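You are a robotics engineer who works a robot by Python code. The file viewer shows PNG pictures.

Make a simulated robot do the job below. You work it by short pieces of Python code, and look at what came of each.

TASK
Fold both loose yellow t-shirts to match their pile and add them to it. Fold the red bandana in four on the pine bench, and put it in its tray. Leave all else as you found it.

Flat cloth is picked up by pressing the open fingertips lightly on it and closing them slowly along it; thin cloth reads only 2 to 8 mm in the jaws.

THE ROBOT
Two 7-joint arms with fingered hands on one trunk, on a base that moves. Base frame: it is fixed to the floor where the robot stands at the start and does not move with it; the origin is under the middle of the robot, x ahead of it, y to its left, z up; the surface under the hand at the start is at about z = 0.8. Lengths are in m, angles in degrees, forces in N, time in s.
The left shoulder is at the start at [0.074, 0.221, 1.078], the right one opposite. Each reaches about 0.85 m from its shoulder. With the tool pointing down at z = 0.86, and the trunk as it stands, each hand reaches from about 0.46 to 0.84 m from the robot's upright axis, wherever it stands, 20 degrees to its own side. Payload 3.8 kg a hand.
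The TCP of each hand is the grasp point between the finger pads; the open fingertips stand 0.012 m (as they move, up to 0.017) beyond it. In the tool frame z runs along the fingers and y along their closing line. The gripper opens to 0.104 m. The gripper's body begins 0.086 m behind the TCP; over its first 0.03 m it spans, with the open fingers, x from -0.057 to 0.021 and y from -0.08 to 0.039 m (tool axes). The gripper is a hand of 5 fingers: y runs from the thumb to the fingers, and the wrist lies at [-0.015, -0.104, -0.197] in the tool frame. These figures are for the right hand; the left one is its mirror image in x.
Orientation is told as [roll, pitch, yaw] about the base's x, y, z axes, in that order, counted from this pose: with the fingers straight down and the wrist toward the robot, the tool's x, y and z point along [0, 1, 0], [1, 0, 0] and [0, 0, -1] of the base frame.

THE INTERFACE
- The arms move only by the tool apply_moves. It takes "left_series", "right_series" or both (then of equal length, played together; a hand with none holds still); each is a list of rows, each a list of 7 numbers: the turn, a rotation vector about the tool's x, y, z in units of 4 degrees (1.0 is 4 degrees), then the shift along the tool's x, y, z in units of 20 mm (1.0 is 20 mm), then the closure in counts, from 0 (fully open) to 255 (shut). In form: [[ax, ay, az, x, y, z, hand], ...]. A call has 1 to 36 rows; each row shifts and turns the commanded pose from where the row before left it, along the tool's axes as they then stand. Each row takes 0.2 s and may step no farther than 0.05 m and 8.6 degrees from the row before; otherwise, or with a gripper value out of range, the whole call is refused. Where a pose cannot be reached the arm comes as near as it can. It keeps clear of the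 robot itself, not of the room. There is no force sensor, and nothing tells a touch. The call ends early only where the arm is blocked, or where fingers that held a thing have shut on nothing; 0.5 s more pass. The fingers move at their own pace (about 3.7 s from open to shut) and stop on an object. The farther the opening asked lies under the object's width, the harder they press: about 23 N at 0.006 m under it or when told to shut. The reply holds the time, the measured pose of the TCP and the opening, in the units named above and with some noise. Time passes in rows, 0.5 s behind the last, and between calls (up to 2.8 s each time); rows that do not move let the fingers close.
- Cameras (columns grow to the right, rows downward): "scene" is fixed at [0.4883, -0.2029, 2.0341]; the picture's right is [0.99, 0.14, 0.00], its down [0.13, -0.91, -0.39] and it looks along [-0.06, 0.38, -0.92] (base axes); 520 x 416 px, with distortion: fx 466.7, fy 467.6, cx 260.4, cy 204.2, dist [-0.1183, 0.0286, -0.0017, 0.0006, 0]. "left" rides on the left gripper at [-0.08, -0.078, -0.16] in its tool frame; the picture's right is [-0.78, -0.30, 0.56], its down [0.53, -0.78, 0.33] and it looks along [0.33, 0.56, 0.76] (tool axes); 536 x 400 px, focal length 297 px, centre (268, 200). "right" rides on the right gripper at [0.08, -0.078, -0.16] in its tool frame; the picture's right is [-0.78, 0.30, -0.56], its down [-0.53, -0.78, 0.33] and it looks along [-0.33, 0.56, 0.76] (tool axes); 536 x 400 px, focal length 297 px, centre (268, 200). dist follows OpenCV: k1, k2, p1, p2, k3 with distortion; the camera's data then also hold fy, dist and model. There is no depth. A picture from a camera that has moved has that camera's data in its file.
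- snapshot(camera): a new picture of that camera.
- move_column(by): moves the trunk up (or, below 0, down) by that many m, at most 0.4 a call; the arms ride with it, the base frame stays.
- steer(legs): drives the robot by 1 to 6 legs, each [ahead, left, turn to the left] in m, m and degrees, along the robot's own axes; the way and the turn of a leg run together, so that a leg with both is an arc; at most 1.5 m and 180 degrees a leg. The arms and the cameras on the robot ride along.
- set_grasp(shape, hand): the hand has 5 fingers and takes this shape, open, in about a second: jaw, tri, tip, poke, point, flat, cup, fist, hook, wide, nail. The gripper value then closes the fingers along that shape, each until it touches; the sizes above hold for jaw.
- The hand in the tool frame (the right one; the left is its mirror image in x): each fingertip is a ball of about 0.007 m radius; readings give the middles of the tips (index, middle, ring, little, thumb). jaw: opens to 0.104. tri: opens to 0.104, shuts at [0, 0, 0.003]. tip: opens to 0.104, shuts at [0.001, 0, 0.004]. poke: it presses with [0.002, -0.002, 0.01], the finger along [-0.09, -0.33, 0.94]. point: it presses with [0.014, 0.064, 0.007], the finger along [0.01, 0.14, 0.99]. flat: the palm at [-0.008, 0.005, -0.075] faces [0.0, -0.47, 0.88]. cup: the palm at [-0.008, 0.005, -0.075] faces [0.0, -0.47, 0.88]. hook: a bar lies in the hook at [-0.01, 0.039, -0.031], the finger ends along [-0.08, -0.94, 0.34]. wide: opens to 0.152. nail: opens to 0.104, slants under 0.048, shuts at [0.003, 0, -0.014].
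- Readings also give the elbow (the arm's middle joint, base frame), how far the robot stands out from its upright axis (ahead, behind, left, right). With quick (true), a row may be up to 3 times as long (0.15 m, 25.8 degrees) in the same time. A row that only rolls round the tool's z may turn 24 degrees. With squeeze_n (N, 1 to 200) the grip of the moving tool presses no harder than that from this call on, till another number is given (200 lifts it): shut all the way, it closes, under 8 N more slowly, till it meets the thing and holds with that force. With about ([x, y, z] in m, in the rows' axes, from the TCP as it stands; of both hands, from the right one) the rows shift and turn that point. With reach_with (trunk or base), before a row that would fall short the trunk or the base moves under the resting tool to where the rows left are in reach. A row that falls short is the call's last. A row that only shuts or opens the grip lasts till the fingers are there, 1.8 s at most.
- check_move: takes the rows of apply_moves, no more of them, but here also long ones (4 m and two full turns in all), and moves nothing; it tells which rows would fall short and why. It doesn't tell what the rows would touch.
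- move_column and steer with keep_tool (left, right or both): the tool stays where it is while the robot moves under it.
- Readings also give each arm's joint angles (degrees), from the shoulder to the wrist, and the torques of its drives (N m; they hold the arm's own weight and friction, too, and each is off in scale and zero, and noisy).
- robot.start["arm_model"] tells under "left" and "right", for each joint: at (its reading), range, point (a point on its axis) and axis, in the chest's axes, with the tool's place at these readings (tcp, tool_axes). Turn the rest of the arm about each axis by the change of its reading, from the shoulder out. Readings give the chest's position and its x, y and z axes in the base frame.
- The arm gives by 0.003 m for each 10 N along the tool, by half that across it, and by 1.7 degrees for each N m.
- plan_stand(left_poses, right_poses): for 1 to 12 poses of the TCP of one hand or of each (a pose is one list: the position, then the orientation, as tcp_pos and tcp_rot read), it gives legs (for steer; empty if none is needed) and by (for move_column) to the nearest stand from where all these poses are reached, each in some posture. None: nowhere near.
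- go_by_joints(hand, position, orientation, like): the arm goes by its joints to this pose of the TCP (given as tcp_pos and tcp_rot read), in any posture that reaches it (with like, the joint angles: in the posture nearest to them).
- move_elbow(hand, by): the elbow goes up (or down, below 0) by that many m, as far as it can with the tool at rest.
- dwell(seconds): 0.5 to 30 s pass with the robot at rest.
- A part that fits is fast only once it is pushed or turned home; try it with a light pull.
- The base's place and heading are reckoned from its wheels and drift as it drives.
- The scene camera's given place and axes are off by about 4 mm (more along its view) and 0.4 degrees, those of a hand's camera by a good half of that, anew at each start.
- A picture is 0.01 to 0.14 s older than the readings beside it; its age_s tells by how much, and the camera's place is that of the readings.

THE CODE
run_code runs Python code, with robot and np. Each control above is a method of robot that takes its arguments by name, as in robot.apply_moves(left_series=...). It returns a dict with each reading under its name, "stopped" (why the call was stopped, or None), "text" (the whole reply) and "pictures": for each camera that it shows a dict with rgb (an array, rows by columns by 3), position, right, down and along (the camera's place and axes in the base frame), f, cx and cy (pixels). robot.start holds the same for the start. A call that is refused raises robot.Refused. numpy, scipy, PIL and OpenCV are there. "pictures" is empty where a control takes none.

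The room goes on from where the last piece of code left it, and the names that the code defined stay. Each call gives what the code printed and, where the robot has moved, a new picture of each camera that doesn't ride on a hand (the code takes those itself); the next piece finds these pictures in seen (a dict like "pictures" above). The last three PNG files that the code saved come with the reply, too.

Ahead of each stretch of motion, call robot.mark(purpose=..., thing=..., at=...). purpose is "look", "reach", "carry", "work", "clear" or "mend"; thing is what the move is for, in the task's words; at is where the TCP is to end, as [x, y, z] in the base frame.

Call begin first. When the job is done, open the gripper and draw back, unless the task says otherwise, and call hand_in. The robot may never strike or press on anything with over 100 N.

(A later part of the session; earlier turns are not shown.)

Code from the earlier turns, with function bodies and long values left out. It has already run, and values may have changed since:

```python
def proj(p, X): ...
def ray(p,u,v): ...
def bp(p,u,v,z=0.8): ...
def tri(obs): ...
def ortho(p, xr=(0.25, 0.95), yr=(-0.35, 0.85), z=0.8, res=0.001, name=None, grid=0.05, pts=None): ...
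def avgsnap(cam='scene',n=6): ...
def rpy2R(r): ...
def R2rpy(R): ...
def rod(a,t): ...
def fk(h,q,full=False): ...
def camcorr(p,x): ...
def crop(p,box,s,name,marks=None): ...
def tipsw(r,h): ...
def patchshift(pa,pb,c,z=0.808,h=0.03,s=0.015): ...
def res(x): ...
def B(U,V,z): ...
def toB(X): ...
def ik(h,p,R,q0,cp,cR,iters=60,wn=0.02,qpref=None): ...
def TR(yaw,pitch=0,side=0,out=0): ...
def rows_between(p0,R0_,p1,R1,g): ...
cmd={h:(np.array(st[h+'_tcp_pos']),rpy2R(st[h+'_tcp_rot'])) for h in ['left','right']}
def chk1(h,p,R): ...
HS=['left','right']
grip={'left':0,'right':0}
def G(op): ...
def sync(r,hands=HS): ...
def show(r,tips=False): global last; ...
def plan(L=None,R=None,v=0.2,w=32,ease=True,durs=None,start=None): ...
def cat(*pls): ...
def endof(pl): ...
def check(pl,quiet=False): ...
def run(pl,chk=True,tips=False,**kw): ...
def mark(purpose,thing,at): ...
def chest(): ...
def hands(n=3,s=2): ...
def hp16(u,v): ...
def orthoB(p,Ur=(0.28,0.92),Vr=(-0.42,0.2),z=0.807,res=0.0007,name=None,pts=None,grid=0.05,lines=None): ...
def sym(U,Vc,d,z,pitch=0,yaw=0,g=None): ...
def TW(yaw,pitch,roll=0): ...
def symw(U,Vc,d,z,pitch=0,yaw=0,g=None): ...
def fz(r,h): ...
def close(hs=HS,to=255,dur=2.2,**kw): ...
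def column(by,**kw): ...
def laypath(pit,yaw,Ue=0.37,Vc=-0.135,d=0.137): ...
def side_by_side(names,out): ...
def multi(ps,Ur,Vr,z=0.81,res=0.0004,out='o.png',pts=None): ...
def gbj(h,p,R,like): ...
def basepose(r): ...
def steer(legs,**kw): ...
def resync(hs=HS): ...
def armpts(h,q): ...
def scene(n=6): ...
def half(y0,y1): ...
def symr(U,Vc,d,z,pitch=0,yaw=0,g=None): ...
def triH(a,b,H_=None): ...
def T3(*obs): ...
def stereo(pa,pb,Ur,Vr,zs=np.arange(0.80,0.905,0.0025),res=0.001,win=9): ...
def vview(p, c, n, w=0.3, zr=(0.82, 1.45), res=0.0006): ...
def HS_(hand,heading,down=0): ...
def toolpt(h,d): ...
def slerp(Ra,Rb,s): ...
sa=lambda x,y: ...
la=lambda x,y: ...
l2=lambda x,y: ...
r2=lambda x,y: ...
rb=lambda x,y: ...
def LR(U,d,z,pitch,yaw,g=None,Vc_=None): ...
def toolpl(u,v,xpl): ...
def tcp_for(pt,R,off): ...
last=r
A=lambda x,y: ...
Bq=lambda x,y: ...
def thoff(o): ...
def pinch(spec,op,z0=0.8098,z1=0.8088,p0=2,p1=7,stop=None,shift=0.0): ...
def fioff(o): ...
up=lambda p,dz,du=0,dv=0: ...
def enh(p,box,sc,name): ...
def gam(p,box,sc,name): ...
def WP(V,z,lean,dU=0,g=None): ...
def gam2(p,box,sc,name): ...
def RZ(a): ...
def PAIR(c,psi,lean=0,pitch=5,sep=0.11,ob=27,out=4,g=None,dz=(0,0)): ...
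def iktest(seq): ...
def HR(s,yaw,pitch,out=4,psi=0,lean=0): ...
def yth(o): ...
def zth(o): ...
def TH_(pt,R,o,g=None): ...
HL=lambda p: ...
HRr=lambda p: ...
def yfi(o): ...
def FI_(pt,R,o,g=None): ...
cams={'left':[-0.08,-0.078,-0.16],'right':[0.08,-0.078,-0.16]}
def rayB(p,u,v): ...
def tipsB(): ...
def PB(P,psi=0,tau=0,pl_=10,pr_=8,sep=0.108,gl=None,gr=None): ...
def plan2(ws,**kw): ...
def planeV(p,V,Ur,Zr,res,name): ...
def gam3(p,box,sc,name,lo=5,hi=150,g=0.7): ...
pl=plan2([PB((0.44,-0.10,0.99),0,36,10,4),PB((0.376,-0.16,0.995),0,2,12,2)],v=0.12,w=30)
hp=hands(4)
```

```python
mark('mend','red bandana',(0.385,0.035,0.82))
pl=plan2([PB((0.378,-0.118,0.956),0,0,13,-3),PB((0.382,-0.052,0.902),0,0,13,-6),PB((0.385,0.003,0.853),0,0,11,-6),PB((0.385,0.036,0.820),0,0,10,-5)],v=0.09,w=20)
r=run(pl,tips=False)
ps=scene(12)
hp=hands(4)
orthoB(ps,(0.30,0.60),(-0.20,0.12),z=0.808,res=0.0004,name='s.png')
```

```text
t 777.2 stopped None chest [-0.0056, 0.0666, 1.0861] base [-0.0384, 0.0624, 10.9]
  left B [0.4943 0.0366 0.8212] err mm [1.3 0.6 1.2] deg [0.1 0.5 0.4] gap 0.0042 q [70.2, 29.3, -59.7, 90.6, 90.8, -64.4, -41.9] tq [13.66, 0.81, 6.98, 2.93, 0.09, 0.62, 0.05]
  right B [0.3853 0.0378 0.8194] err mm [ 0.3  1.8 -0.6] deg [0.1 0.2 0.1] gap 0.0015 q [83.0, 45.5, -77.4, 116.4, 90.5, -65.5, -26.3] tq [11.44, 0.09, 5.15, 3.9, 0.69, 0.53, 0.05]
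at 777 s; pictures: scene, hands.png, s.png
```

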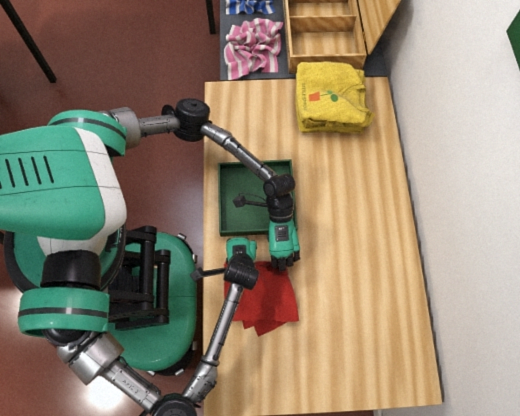

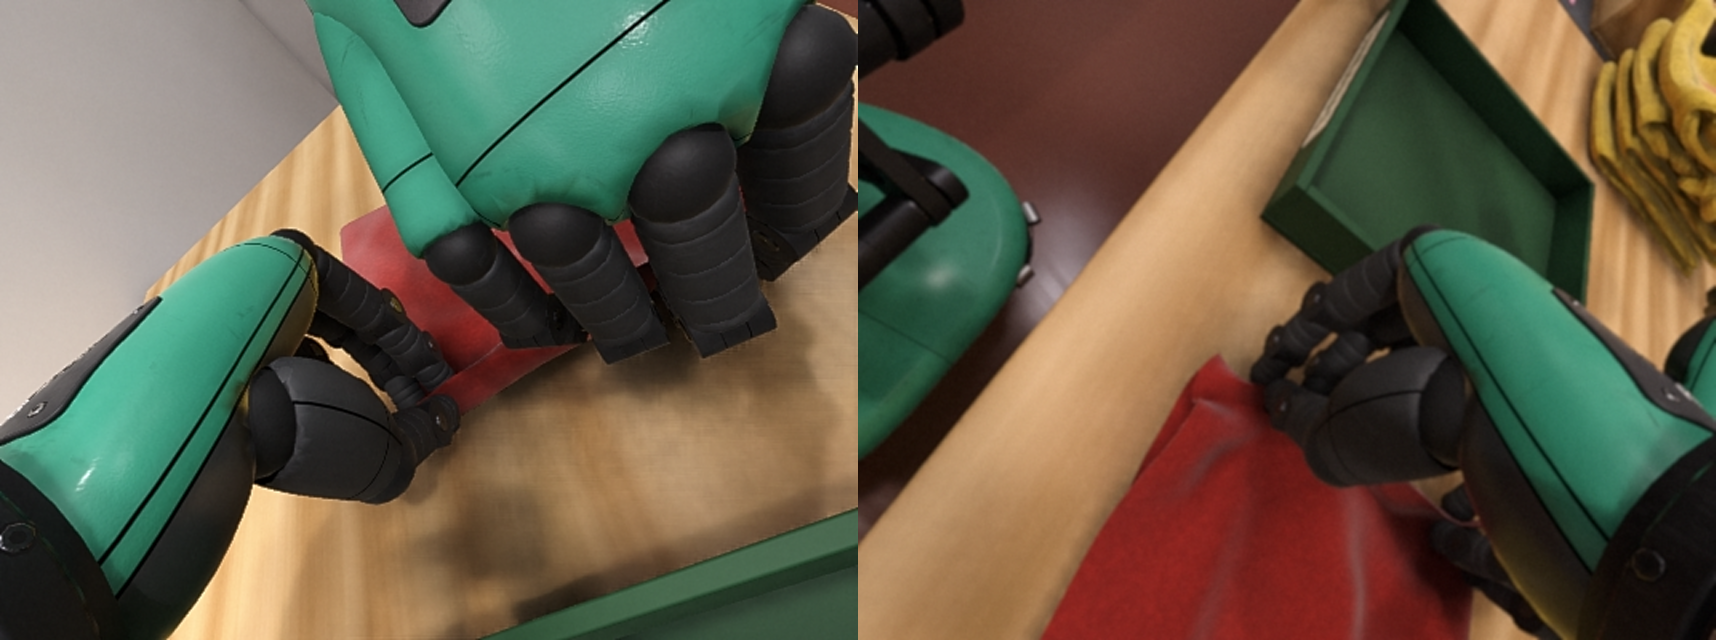

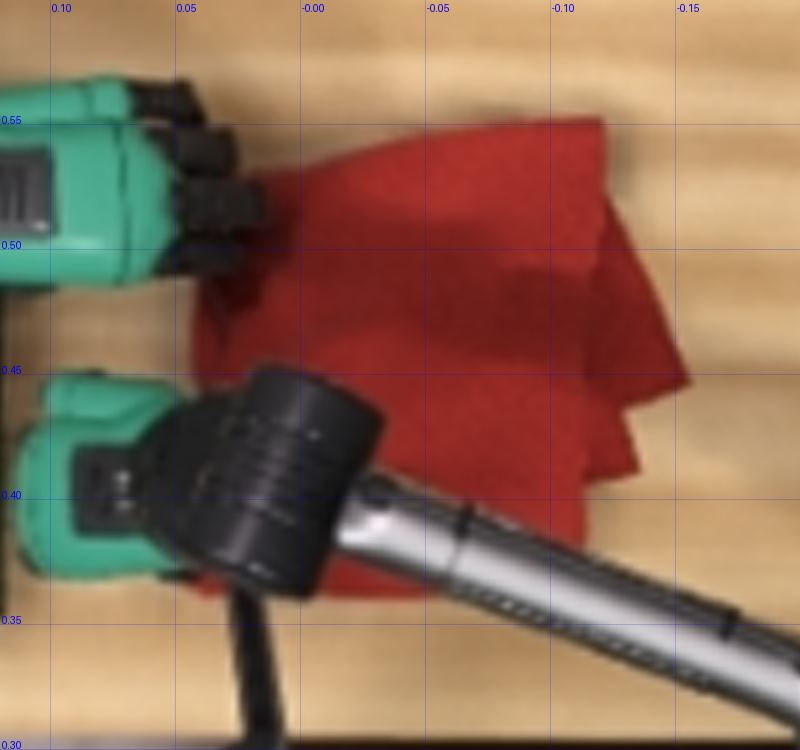

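```python
mark('mend','red bandana',(0.443,-0.142,0.813))
p1=plan(L=[(None,None,G(0.03))],R=[(None,None,G(0.036))],durs=[0.9],ease=False)
YL=-96
wl=TH_((0.445,-0.121,0.842),TW(YL,0),0.03)
p2=plan(L=[((0.493,0.03,0.865),TW(-88,6),None),((0.492,-0.04,0.875),TW(-90,3),None),(wl[0],wl[1],None)],
        R=[((0.385,0.015,0.868),TW(90,0),None),((0.388,-0.15,0.885),TW(80,3),None),((0.41,-0.295,0.885),TW(68,5),None)],v=0.2,w=30,durs=[0.5,None,None],start=endof(p1))
pl=cat(p1,p2)
if check(pl):
    r=run(pl,tips=True)
    ps=scene(8)
    hp=hands(8)
    multi([hp['left'],hp['right']],(0.33,0.58),(-0.20,0.06),z=0.804,res=0.0004,pts=[(0.445,-0.121)])
    orthoB(ps,(0.30,0.60),(-0.20,0.12),z=0.808,res=0.0004,name='s.png')
```

```text
check 19 rows: every row is in reach
t 783.8 stopped None chest [-0.0055, 0.0666, 1.0863] base [-0.0384, 0.0624, 10.9]
  left B [ 0.4426 -0.1414  0.8447] err mm [-0.2  1.1 -0. ] deg [0.3 0.1 0.3] gap 0.0284 q [82.8, -2.0, -70.3, 72.3, 81.6, -69.6, -29.6] tq [14.35, -2.6, 6.88, 3.4, 0.35, 0.68, 0.15]
     tips [[-0.006, 0.0218, 0.0041], [0.0102, 0.0223, 0.0042], [0.0279, 0.0225, 0.001], [0.0427, 0.025, -0.0122], [0.0009, -0.0232, 0.0037]]
  right B [ 0.4087 -0.2935  0.884 ] err mm [-1.3  1.5 -1. ] deg [-0.2  0.2  0.3] gap 0.0326 q [72.9, 95.7, -63.0, 106.4, 130.0, -65.5, -66.0] tq [7.55, 4.51, 5.95, 1.06, 0.58, 0.41, 0.04]
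     tips [[0.0057, 0.0246, 0.004], [-0.0107, 0.0254, 0.0038], [-0.0281, 0.0259, 0.0002], [-0.0427, 0.0276, -0.0118], [0.0, -0.025, 0.0035]]
at 784 s; pictures: scene, hands.png, o.png, s.png
```

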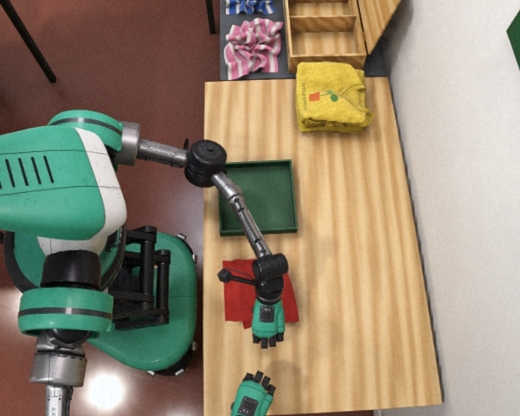

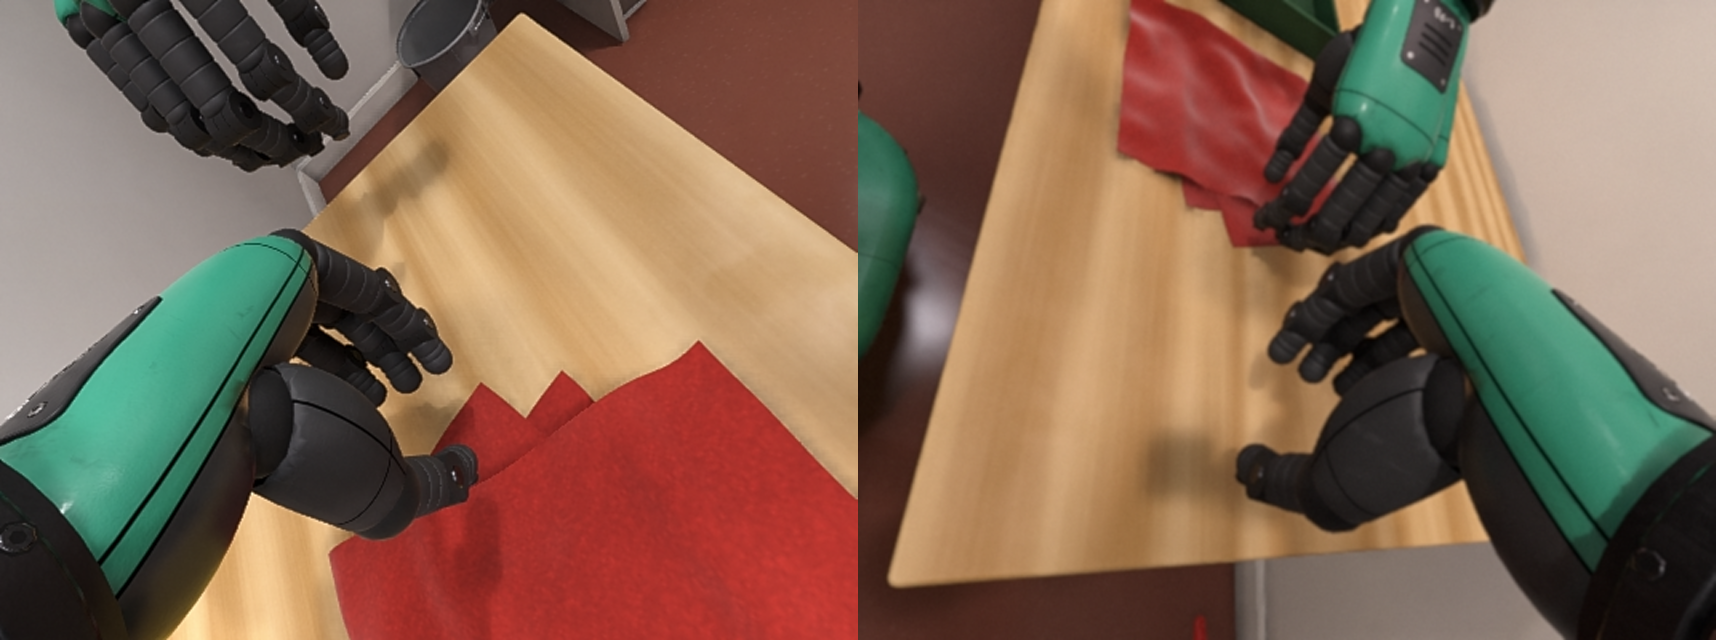

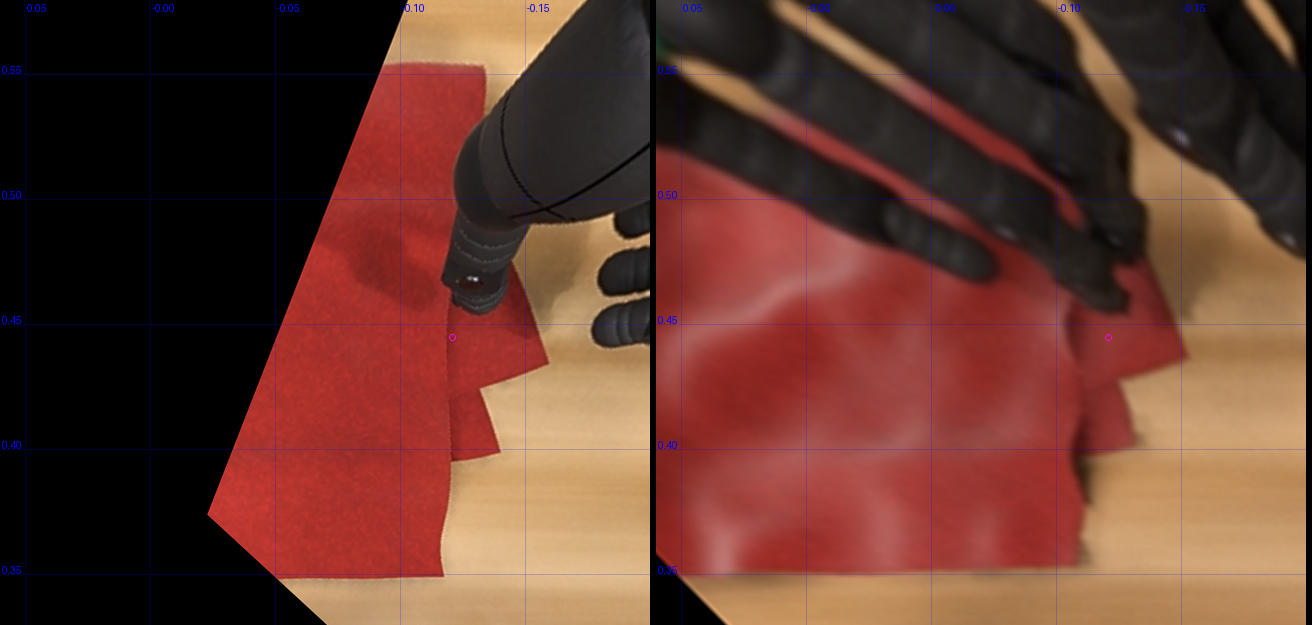

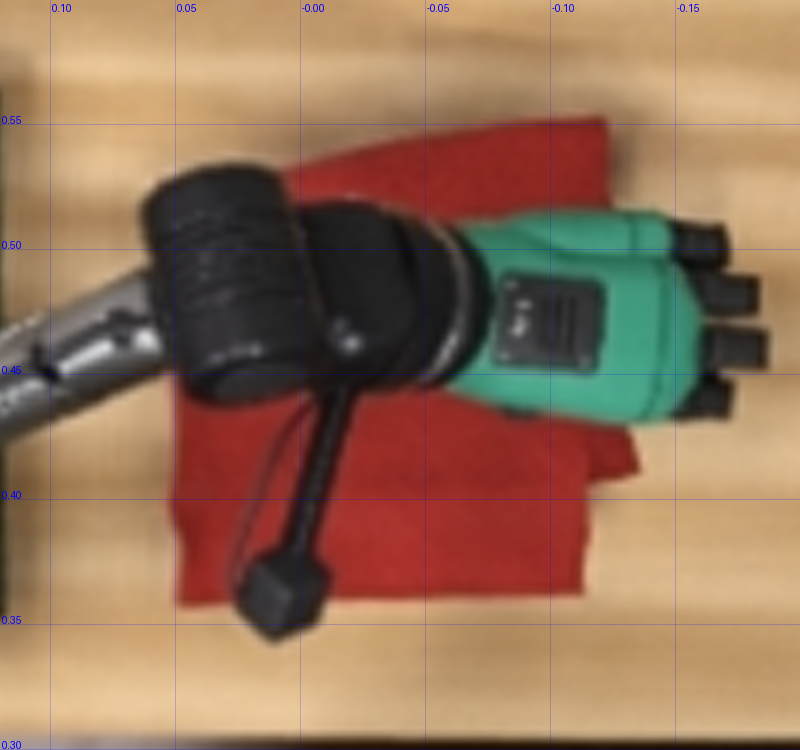

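```python
tL=(0.4475,-0.1245,0.8085)
p1=plan(L=[TH_(tL,TW(YL,0),0.03)],v=0.06)
r=run(p1,tips=True); tipsB()
hp=hands(4)
gam2(hp['left'],(220,170,420,340),5,'a.png')
gam2(hp['right'],(170,80,330,220),6,'b.png')
```

```text
t 785.5 stopped None chest [-0.0059, 0.0667, 1.0857] base [-0.0384, 0.0624, 10.9]
  left B [ 0.4454 -0.1449  0.8146] err mm [0.1 1.2 3.4] deg [0.3 0.1 0.2] gap 0.0293 q [83.3, -2.1, -75.5, 69.6, 84.5, -64.6, -31.6] tq [12.91, -3.04, 4.38, 2.06, 0.0, 0.27, 0.15]
     tips [[-0.006, 0.0218, 0.0041], [0.0102, 0.0223, 0.0042], [0.0279, 0.0225, 0.001], [0.0427, 0.025, -0.0122], [-0.0007, -0.023, 0.0031]]
  right B [ 0.4085 -0.2934  0.8837] err mm [-1.5  1.6 -1.3] deg [-0.2  0.2  0.3] gap 0.0326 q [73.0, 95.7, -63.0, 106.4, 129.9, -65.6, -66.0] tq [7.11, 4.47, 5.84, 0.67, 0.7, 0.35, 0.03]
     tips [[0.0057, 0.0246, 0.004], [-0.0107, 0.0254, 0.0038], [-0.0281, 0.0259, 0.0002], [-0.0427, 0.0276, -0.0118], [0.0, -0.025, 0.0035]]
left [[0.4371, -0.1659, 0.8104], [0.4531, -0.1681, 0.8103], [0.4707, -0.1703, 0.8135], [0.4851, -0.1744, 0.8267], [0.4472, -0.1219, 0.8116]]
right [[0.4126, -0.2683, 0.882], [0.4281, -0.2737, 0.8822], [0.4443, -0.2802, 0.8858], [0.4581, -0.2852, 0.8978], [0.3992, -0.3162, 0.8779]]
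at 786 s; pictures: scene, hands.png, a.png, b.png
```

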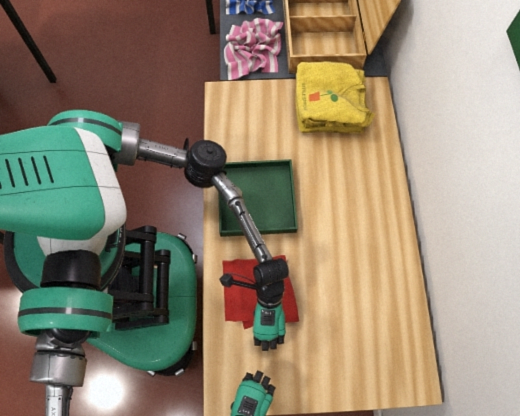

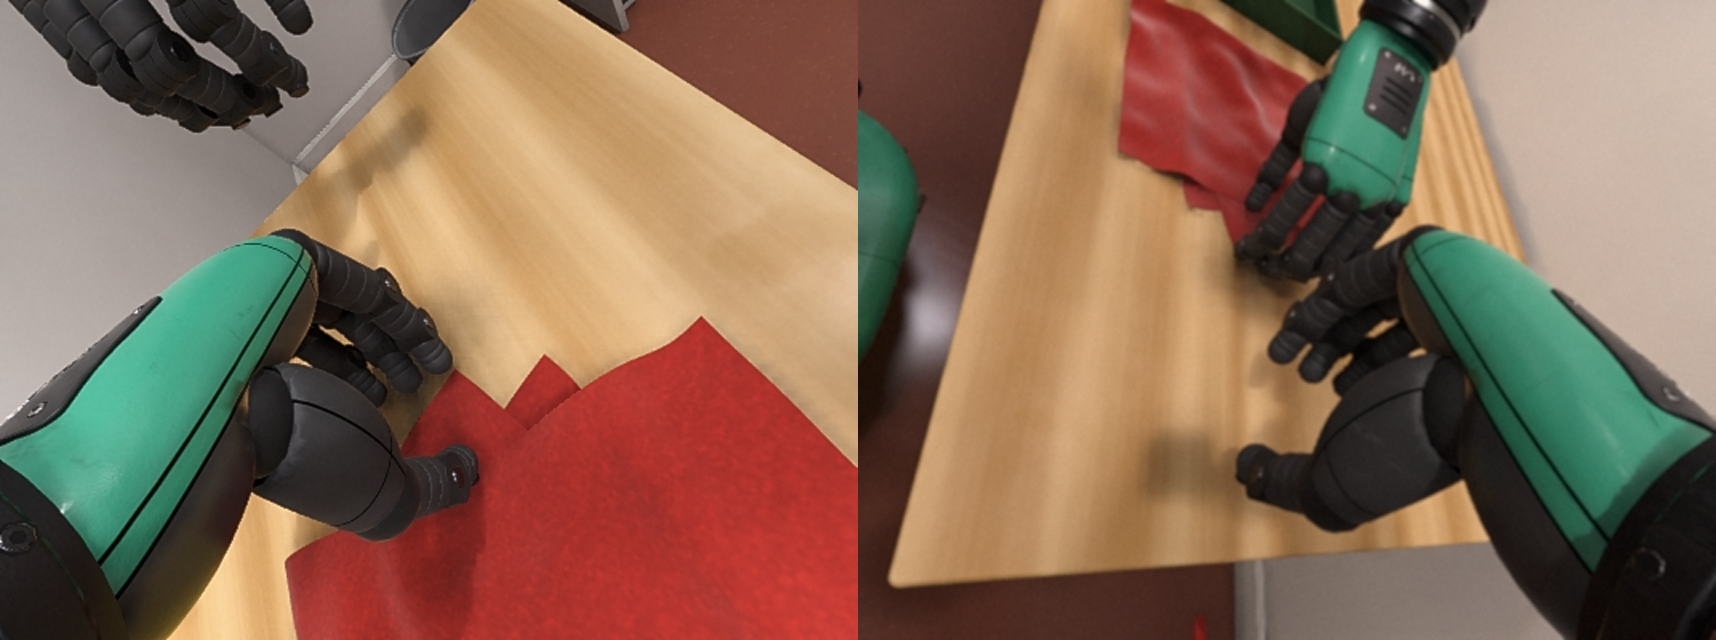

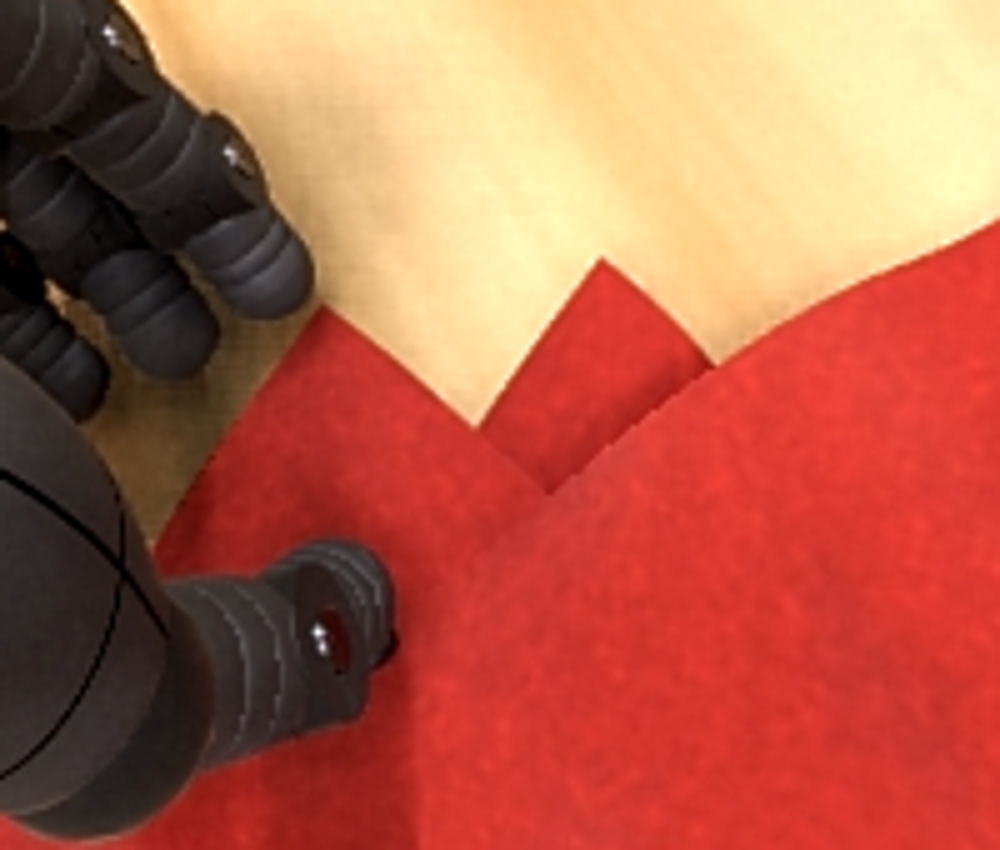

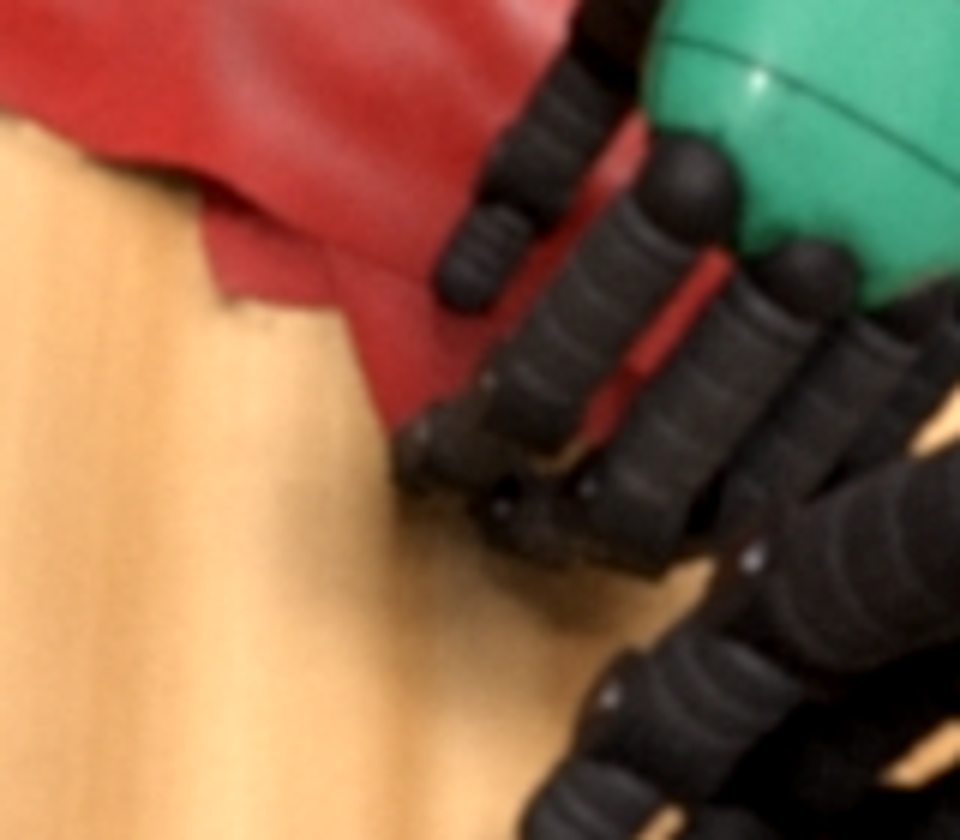

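```python
tL=(0.4475,-0.1255,0.8098)
p1=plan(L=[TH_(tL,TW(YL,0),0.023),TH_(tL,TW(YL,3),0.016)],durs=[0.7,0.7],ease=False)
r=run(p1,tips=True); tipsB()
hp=hands(4)
gam2(hp['left'],(220,170,420,340),5,'a.png')
gam2(hp['right'],(170,80,330,220),6,'b.png')
```

```text
t 787.4 stopped None chest [-0.0057, 0.0664, 1.0856] base [-0.0384, 0.0624, 10.9]
  left B [ 0.4464 -0.1336  0.8131] err mm [-0.2  0.8  1.2] deg [-0.   0.4  0.2] gap 0.0108 q [81.0, 2.0, -74.0, 73.9, 84.9, -62.6, -33.0] tq [13.49, -1.81, 5.97, 2.71, 0.13, 0.32, 0.05]
     tips [[-0.0061, 0.0097, 0.0029], [0.0103, 0.0113, 0.0033], [0.0283, 0.0078, 0.0007], [0.043, 0.0103, -0.0123], [-0.0007, -0.0066, 0.0013]]
  right B [ 0.4086 -0.2938  0.8838] err mm [-1.4  1.2 -1.2] deg [-0.2  0.2  0.3] gap 0.0326 q [73.0, 95.7, -63.0, 106.4, 129.9, -65.6, -66.0] tq [7.02, 4.65, 5.69, 0.84, 0.66, 0.38, 0.01]
     tips [[0.0057, 0.0246, 0.004], [-0.0107, 0.0254, 0.0038], [-0.0281, 0.0259, 0.0002], [-0.0427, 0.0276, -0.0118], [0.0, -0.025, 0.0035]]
left [[0.4393, -0.1427, 0.8107], [0.4554, -0.1461, 0.8105], [0.4737, -0.1444, 0.813], [0.488, -0.1478, 0.8262], [0.4464, -0.127, 0.8115]]
right [[0.4128, -0.2686, 0.8821], [0.4282, -0.2741, 0.8823], [0.4444, -0.2805, 0.8859], [0.4582, -0.2855, 0.8979], [0.3993, -0.3165, 0.878]]
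at 787 s; pictures: scene, hands.png, a.png, b.png
```

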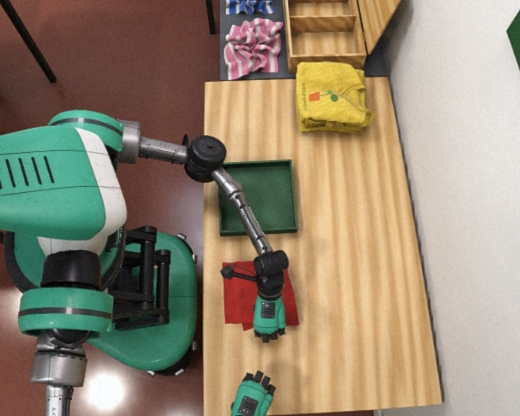

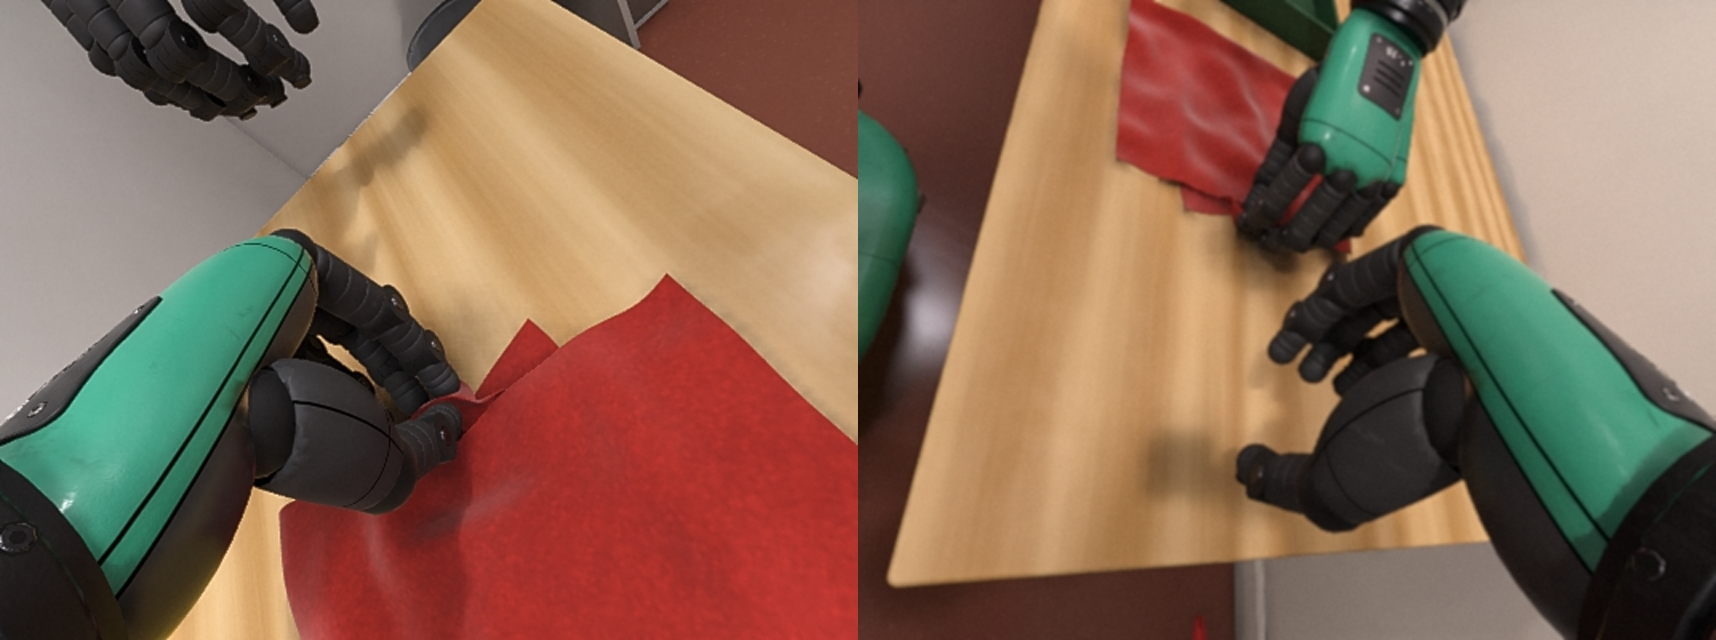

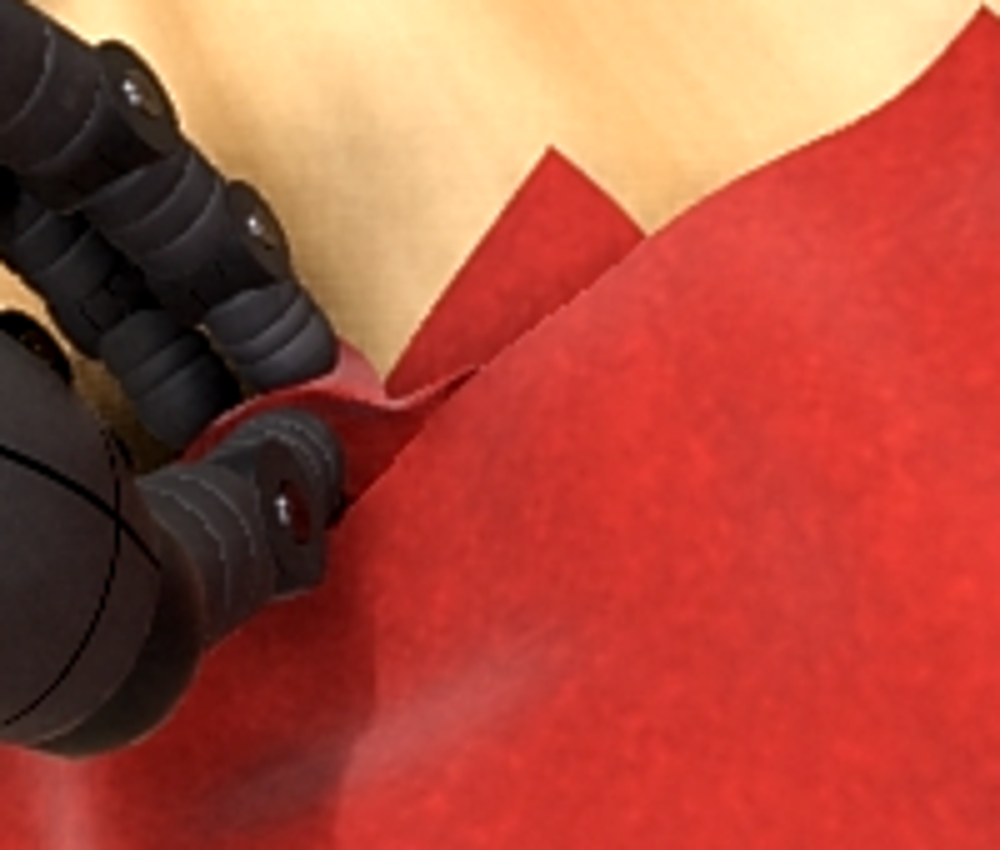

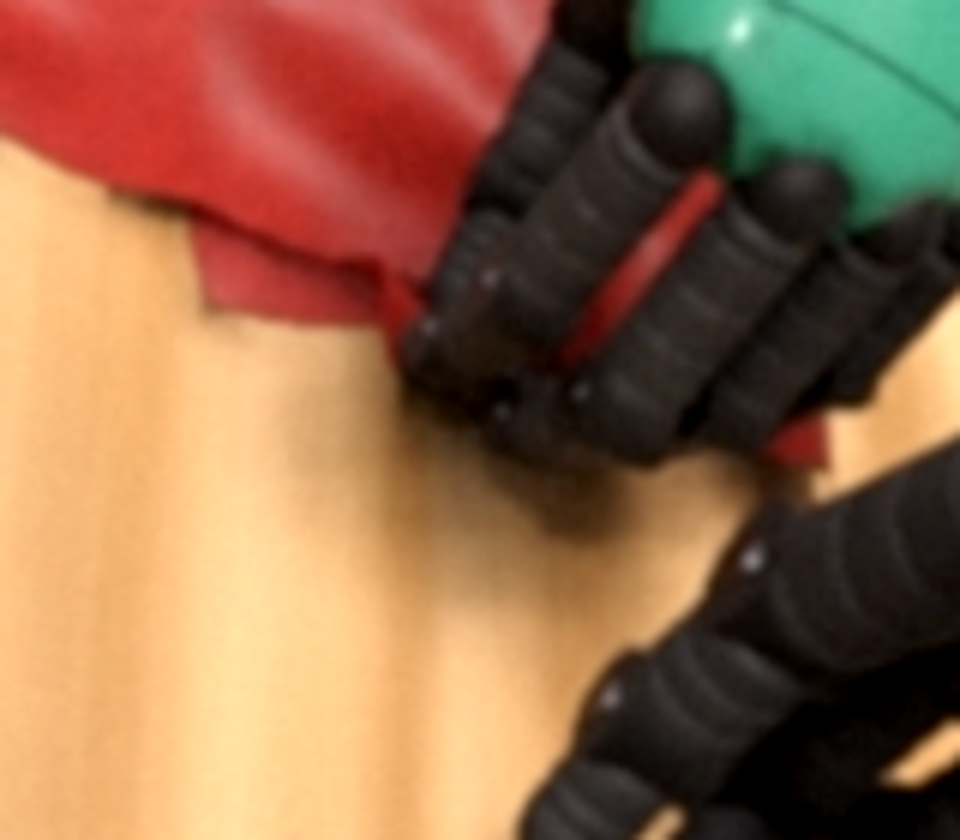

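```python
pl=plan(L=[((0.4468,-0.1315,0.8115),TW(YL,7),None)],durs=[0.2],ease=False)
for row in pl['left']['rows']: row[6]=255
pl['left']['g'][:]=255
p2=plan(L=[(None,None,255)],durs=[0.7],ease=False,start=endof(pl))
r=run(cat(pl,p2),chk=False,tips=True)
mark('mend','red bandana',(0.41,0.035,0.945))
pl=plan(L=[((0.44,-0.11,0.865),TW(-92,6),None),((0.425,-0.05,0.925),TW(-80,6),None),((0.41,0.035,0.945),TW(-65,6),None)],
        R=[((0.41,-0.28,0.882),TW(68,5),None),((0.41,-0.23,0.872),TW(68,4),None),((0.41,-0.15,0.858),TW(68,2),None)],v=0.12,w=30)
if check(pl):
    r=run(pl,tips=True)
    ps=scene(8)
    hp=hands(8)
    multi([hp['left'],hp['right']],(0.32,0.58),(-0.20,0.08),z=0.804,res=0.0004)
    orthoB(ps,(0.30,0.60),(-0.20,0.12),z=0.808,res=0.0004,name='s.png')
```

```text
t 788.5 stopped None chest [-0.0056, 0.0666, 1.0856] base [-0.0384, 0.0624, 10.9]
  left B [ 0.4464 -0.1303  0.8134] err mm [-0.4  1.2  1.9] deg [ 0.3 -0.   0.2] gap 0.0051 q [78.8, 4.2, -72.4, 75.8, 86.1, -60.7, -35.0] tq [13.58, -2.68, 5.76, 2.82, 0.12, 0.38, 0.11]
     tips [[-0.0052, 0.0089, 0.0039], [0.0109, 0.0077, 0.0035], [0.0283, 0.0039, 0.0009], [0.0439, 0.0056, -0.0118], [-0.0002, -0.0043, 0.0018]]
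  right B [ 0.4087 -0.2936  0.8838] err mm [-1.3  1.4 -1.2] deg [-0.2  0.2  0.3] gap 0.0326 q [73.0, 95.7, -63.0, 106.4, 129.9, -65.6, -66.0] tq [7.2, 4.89, 5.72, 0.79, 0.66, 0.37, 0.01]
     tips [[0.0057, 0.0246, 0.004], [-0.0107, 0.0254, 0.0038], [-0.0281, 0.0259, 0.0002], [-0.0427, 0.0276, -0.0118], [0.0, -0.025, 0.0035]]
check 13 rows: every row is in reach
t 791.4 stopped None chest [-0.006, 0.0666, 1.0872] base [-0.0384, 0.0624, 10.9]
  left B [0.4108 0.036  0.9458] err mm [0.8 1.  0.8] deg [-0.   0.1  0.3] gap 0.0 q [85.4, 39.1, -62.9, 121.5, 76.7, -68.4, 13.3] tq [12.19, -0.42, 7.22, 0.89, -0.08, 0.68, 0.18]
     tips [[-0.0085, 0.0028, 0.0015], [0.0121, 0.007, 0.0032], [0.0284, 0.0009, 0.0012], [0.0433, 0.0031, -0.0118], [-0.0001, 0.0069, -0.0019]]
  right B [ 0.4093 -0.1485  0.8575] err mm [-0.7  1.5 -0.5] deg [-0.2 -0.   0.3] gap 0.0326 q [70.9, 82.6, -61.5, 122.4, 106.6, -55.8, -35.8] tq [9.03, 3.74, 5.37, 1.92, 0.37, 0.65, 0.0]
     tips [[0.0057, 0.0246, 0.004], [-0.0107, 0.0254, 0.0038], [-0.0281, 0.0259, 0.0002], [-0.0427, 0.0276, -0.0118], [0.0, -0.025, 0.0035]]
at 792 s; pictures: scene, hands.png, o.png, s.png
```

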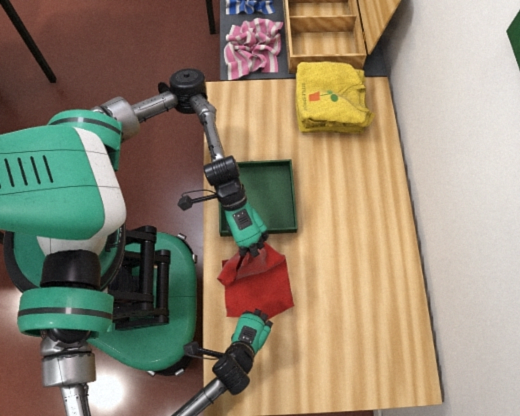

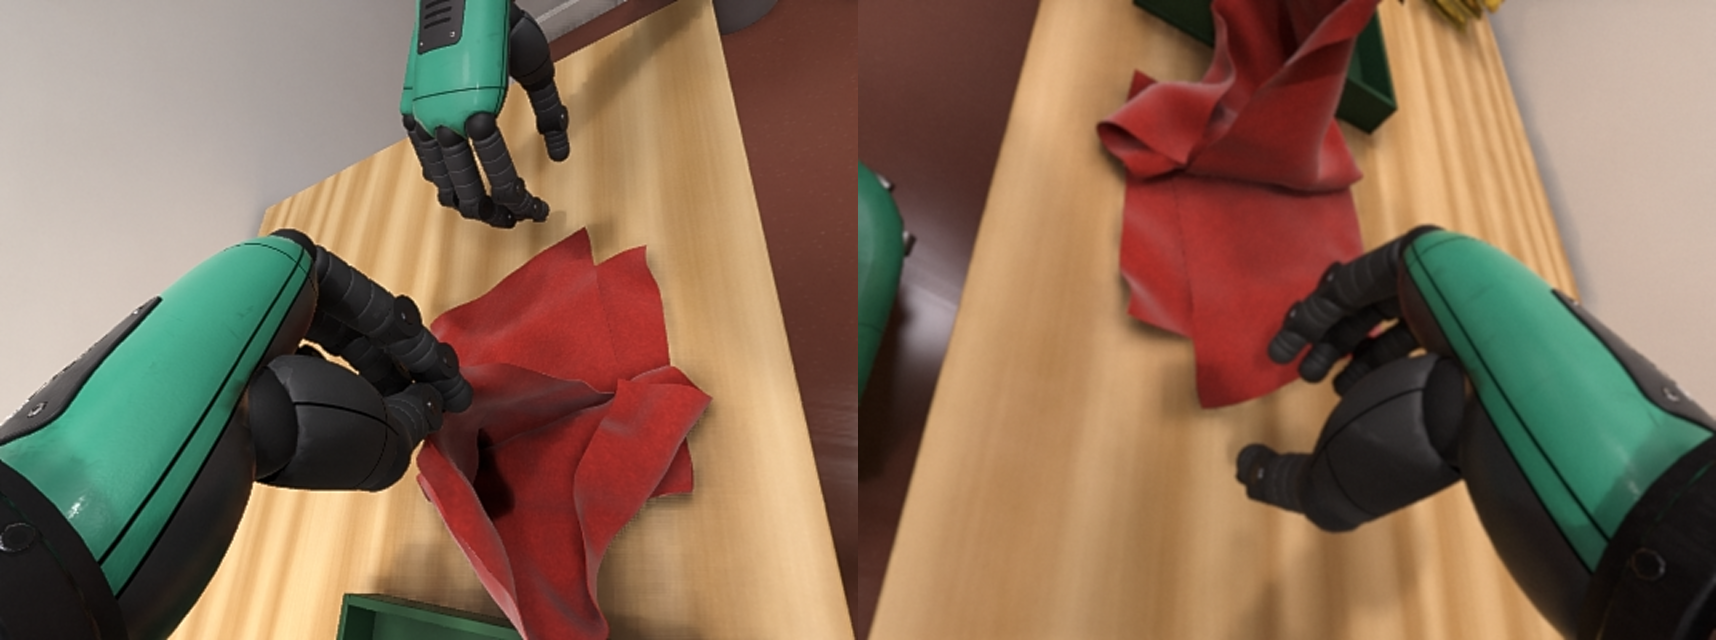

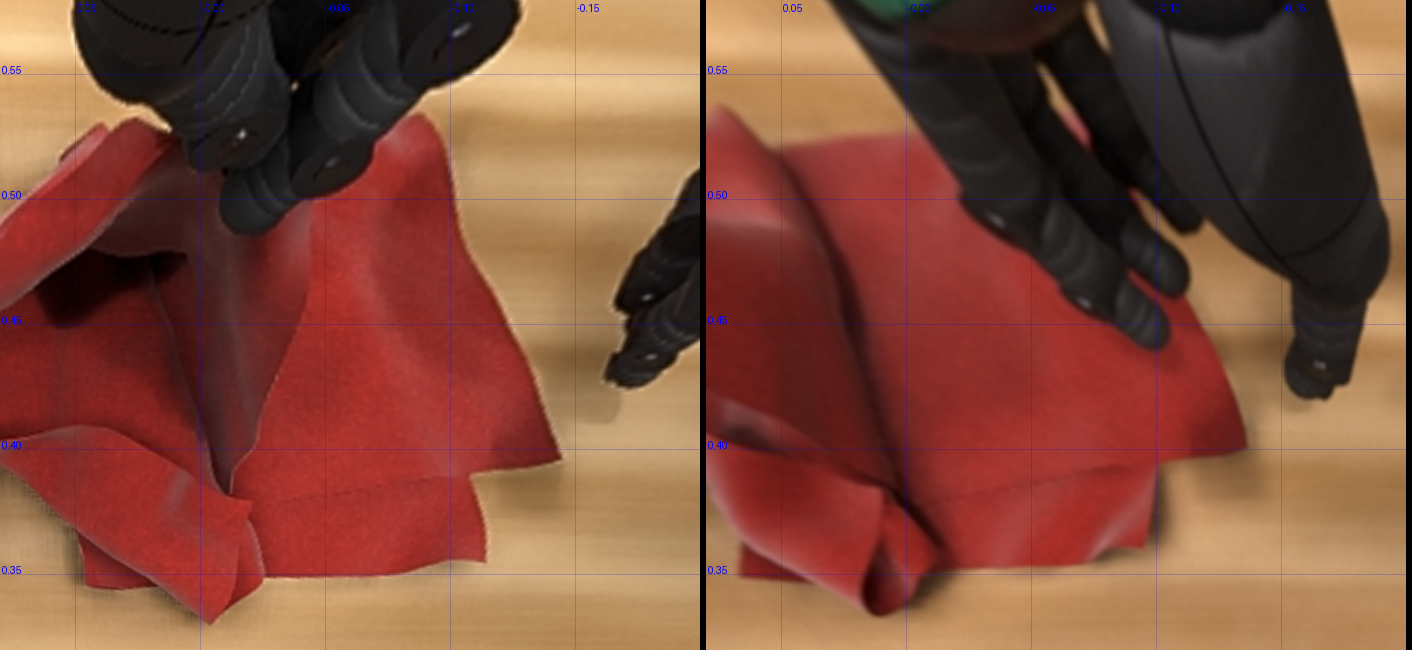

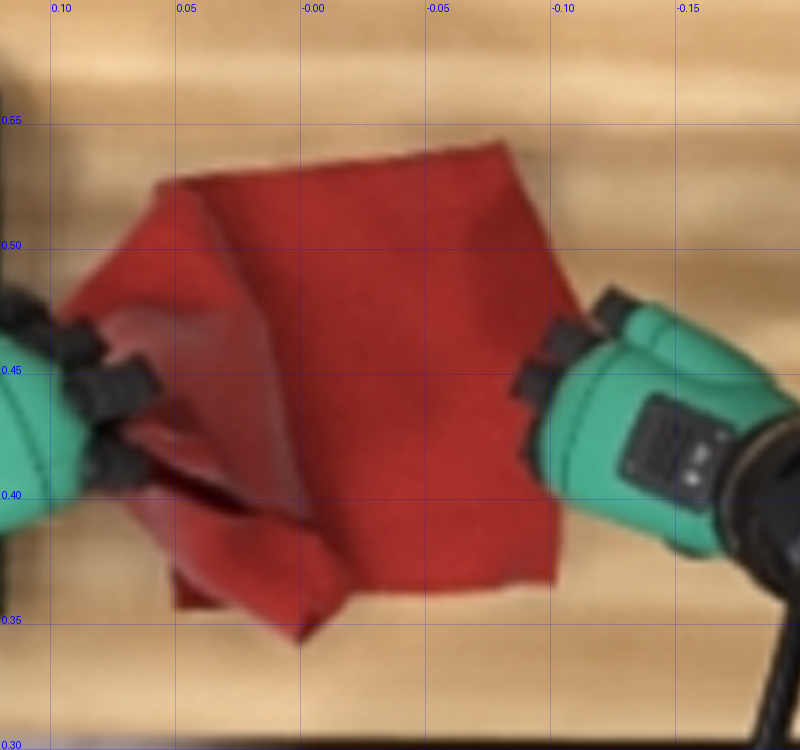

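```python
mark('mend','red bandana',(0.412,-0.108,0.812))
YR=68; fR=(0.421,-0.0885,0.8090)
p1=plan(R=[FI_(up(fR,0.022),TW(YR,2.5),0.036),FI_(fR,TW(YR,2.5),0.036)],v=0.07)
p2=plan(R=[FI_(fR,TW(YR,4),0.026),FI_(fR,TW(YR,9),0.018)],durs=[0.7,0.7],ease=False,start=endof(p1))
r=run(cat(p1,p2),tips=True); tipsB()
hp=hands(4)
gam2(hp['right'],(130,150,350,330),5,'b.png')
gam2(hp['left'],(280,60,440,220),6,'a.png')
```

```text
t 795.8 stopped None chest [-0.0058, 0.0671, 1.0863] base [-0.0384, 0.0624, 10.9]
  left B [0.41   0.036  0.9459] err mm [0.  1.  0.9] deg [-0.   0.1  0.4] gap 0.0 q [85.6, 38.9, -62.9, 121.4, 76.8, -68.6, 13.3] tq [11.93, -0.01, 7.21, 0.93, -0.18, 0.79, 0.17]
     tips [[-0.0085, 0.0028, 0.0015], [0.0121, 0.007, 0.0032], [0.0284, 0.0009, 0.0012], [0.0433, 0.0031, -0.0118], [-0.0001, 0.0069, -0.0019]]
  right B [ 0.4156 -0.0995  0.814 ] err mm [0.3 3.1 3.4] deg [-0.2 -0.3  0.1] gap 0.0169 q [70.7, 78.2, -71.1, 122.5, 103.5, -42.0, -36.8] tq [6.91, 4.19, 2.79, 1.7, -0.34, -0.29, -0.07]
     tips [[0.0059, 0.0163, 0.0039], [-0.0114, 0.0166, 0.0034], [-0.0279, 0.016, -0.0004], [-0.0424, 0.0175, -0.0116], [0.0001, -0.0131, 0.0019]]
left [[0.4035, 0.0298, 0.9447], [0.4241, 0.0344, 0.9435], [0.4363, 0.0469, 0.9448], [0.4501, 0.0524, 0.958], [0.4127, 0.0299, 0.9485]]
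right [[0.4165, -0.0818, 0.8127], [0.4326, -0.0882, 0.8134], [0.4474, -0.0955, 0.8171], [0.4606, -0.1012, 0.8285], [0.4108, -0.1112, 0.81]]
at 796 s; pictures: scene, hands.png, b.png, a.png
```

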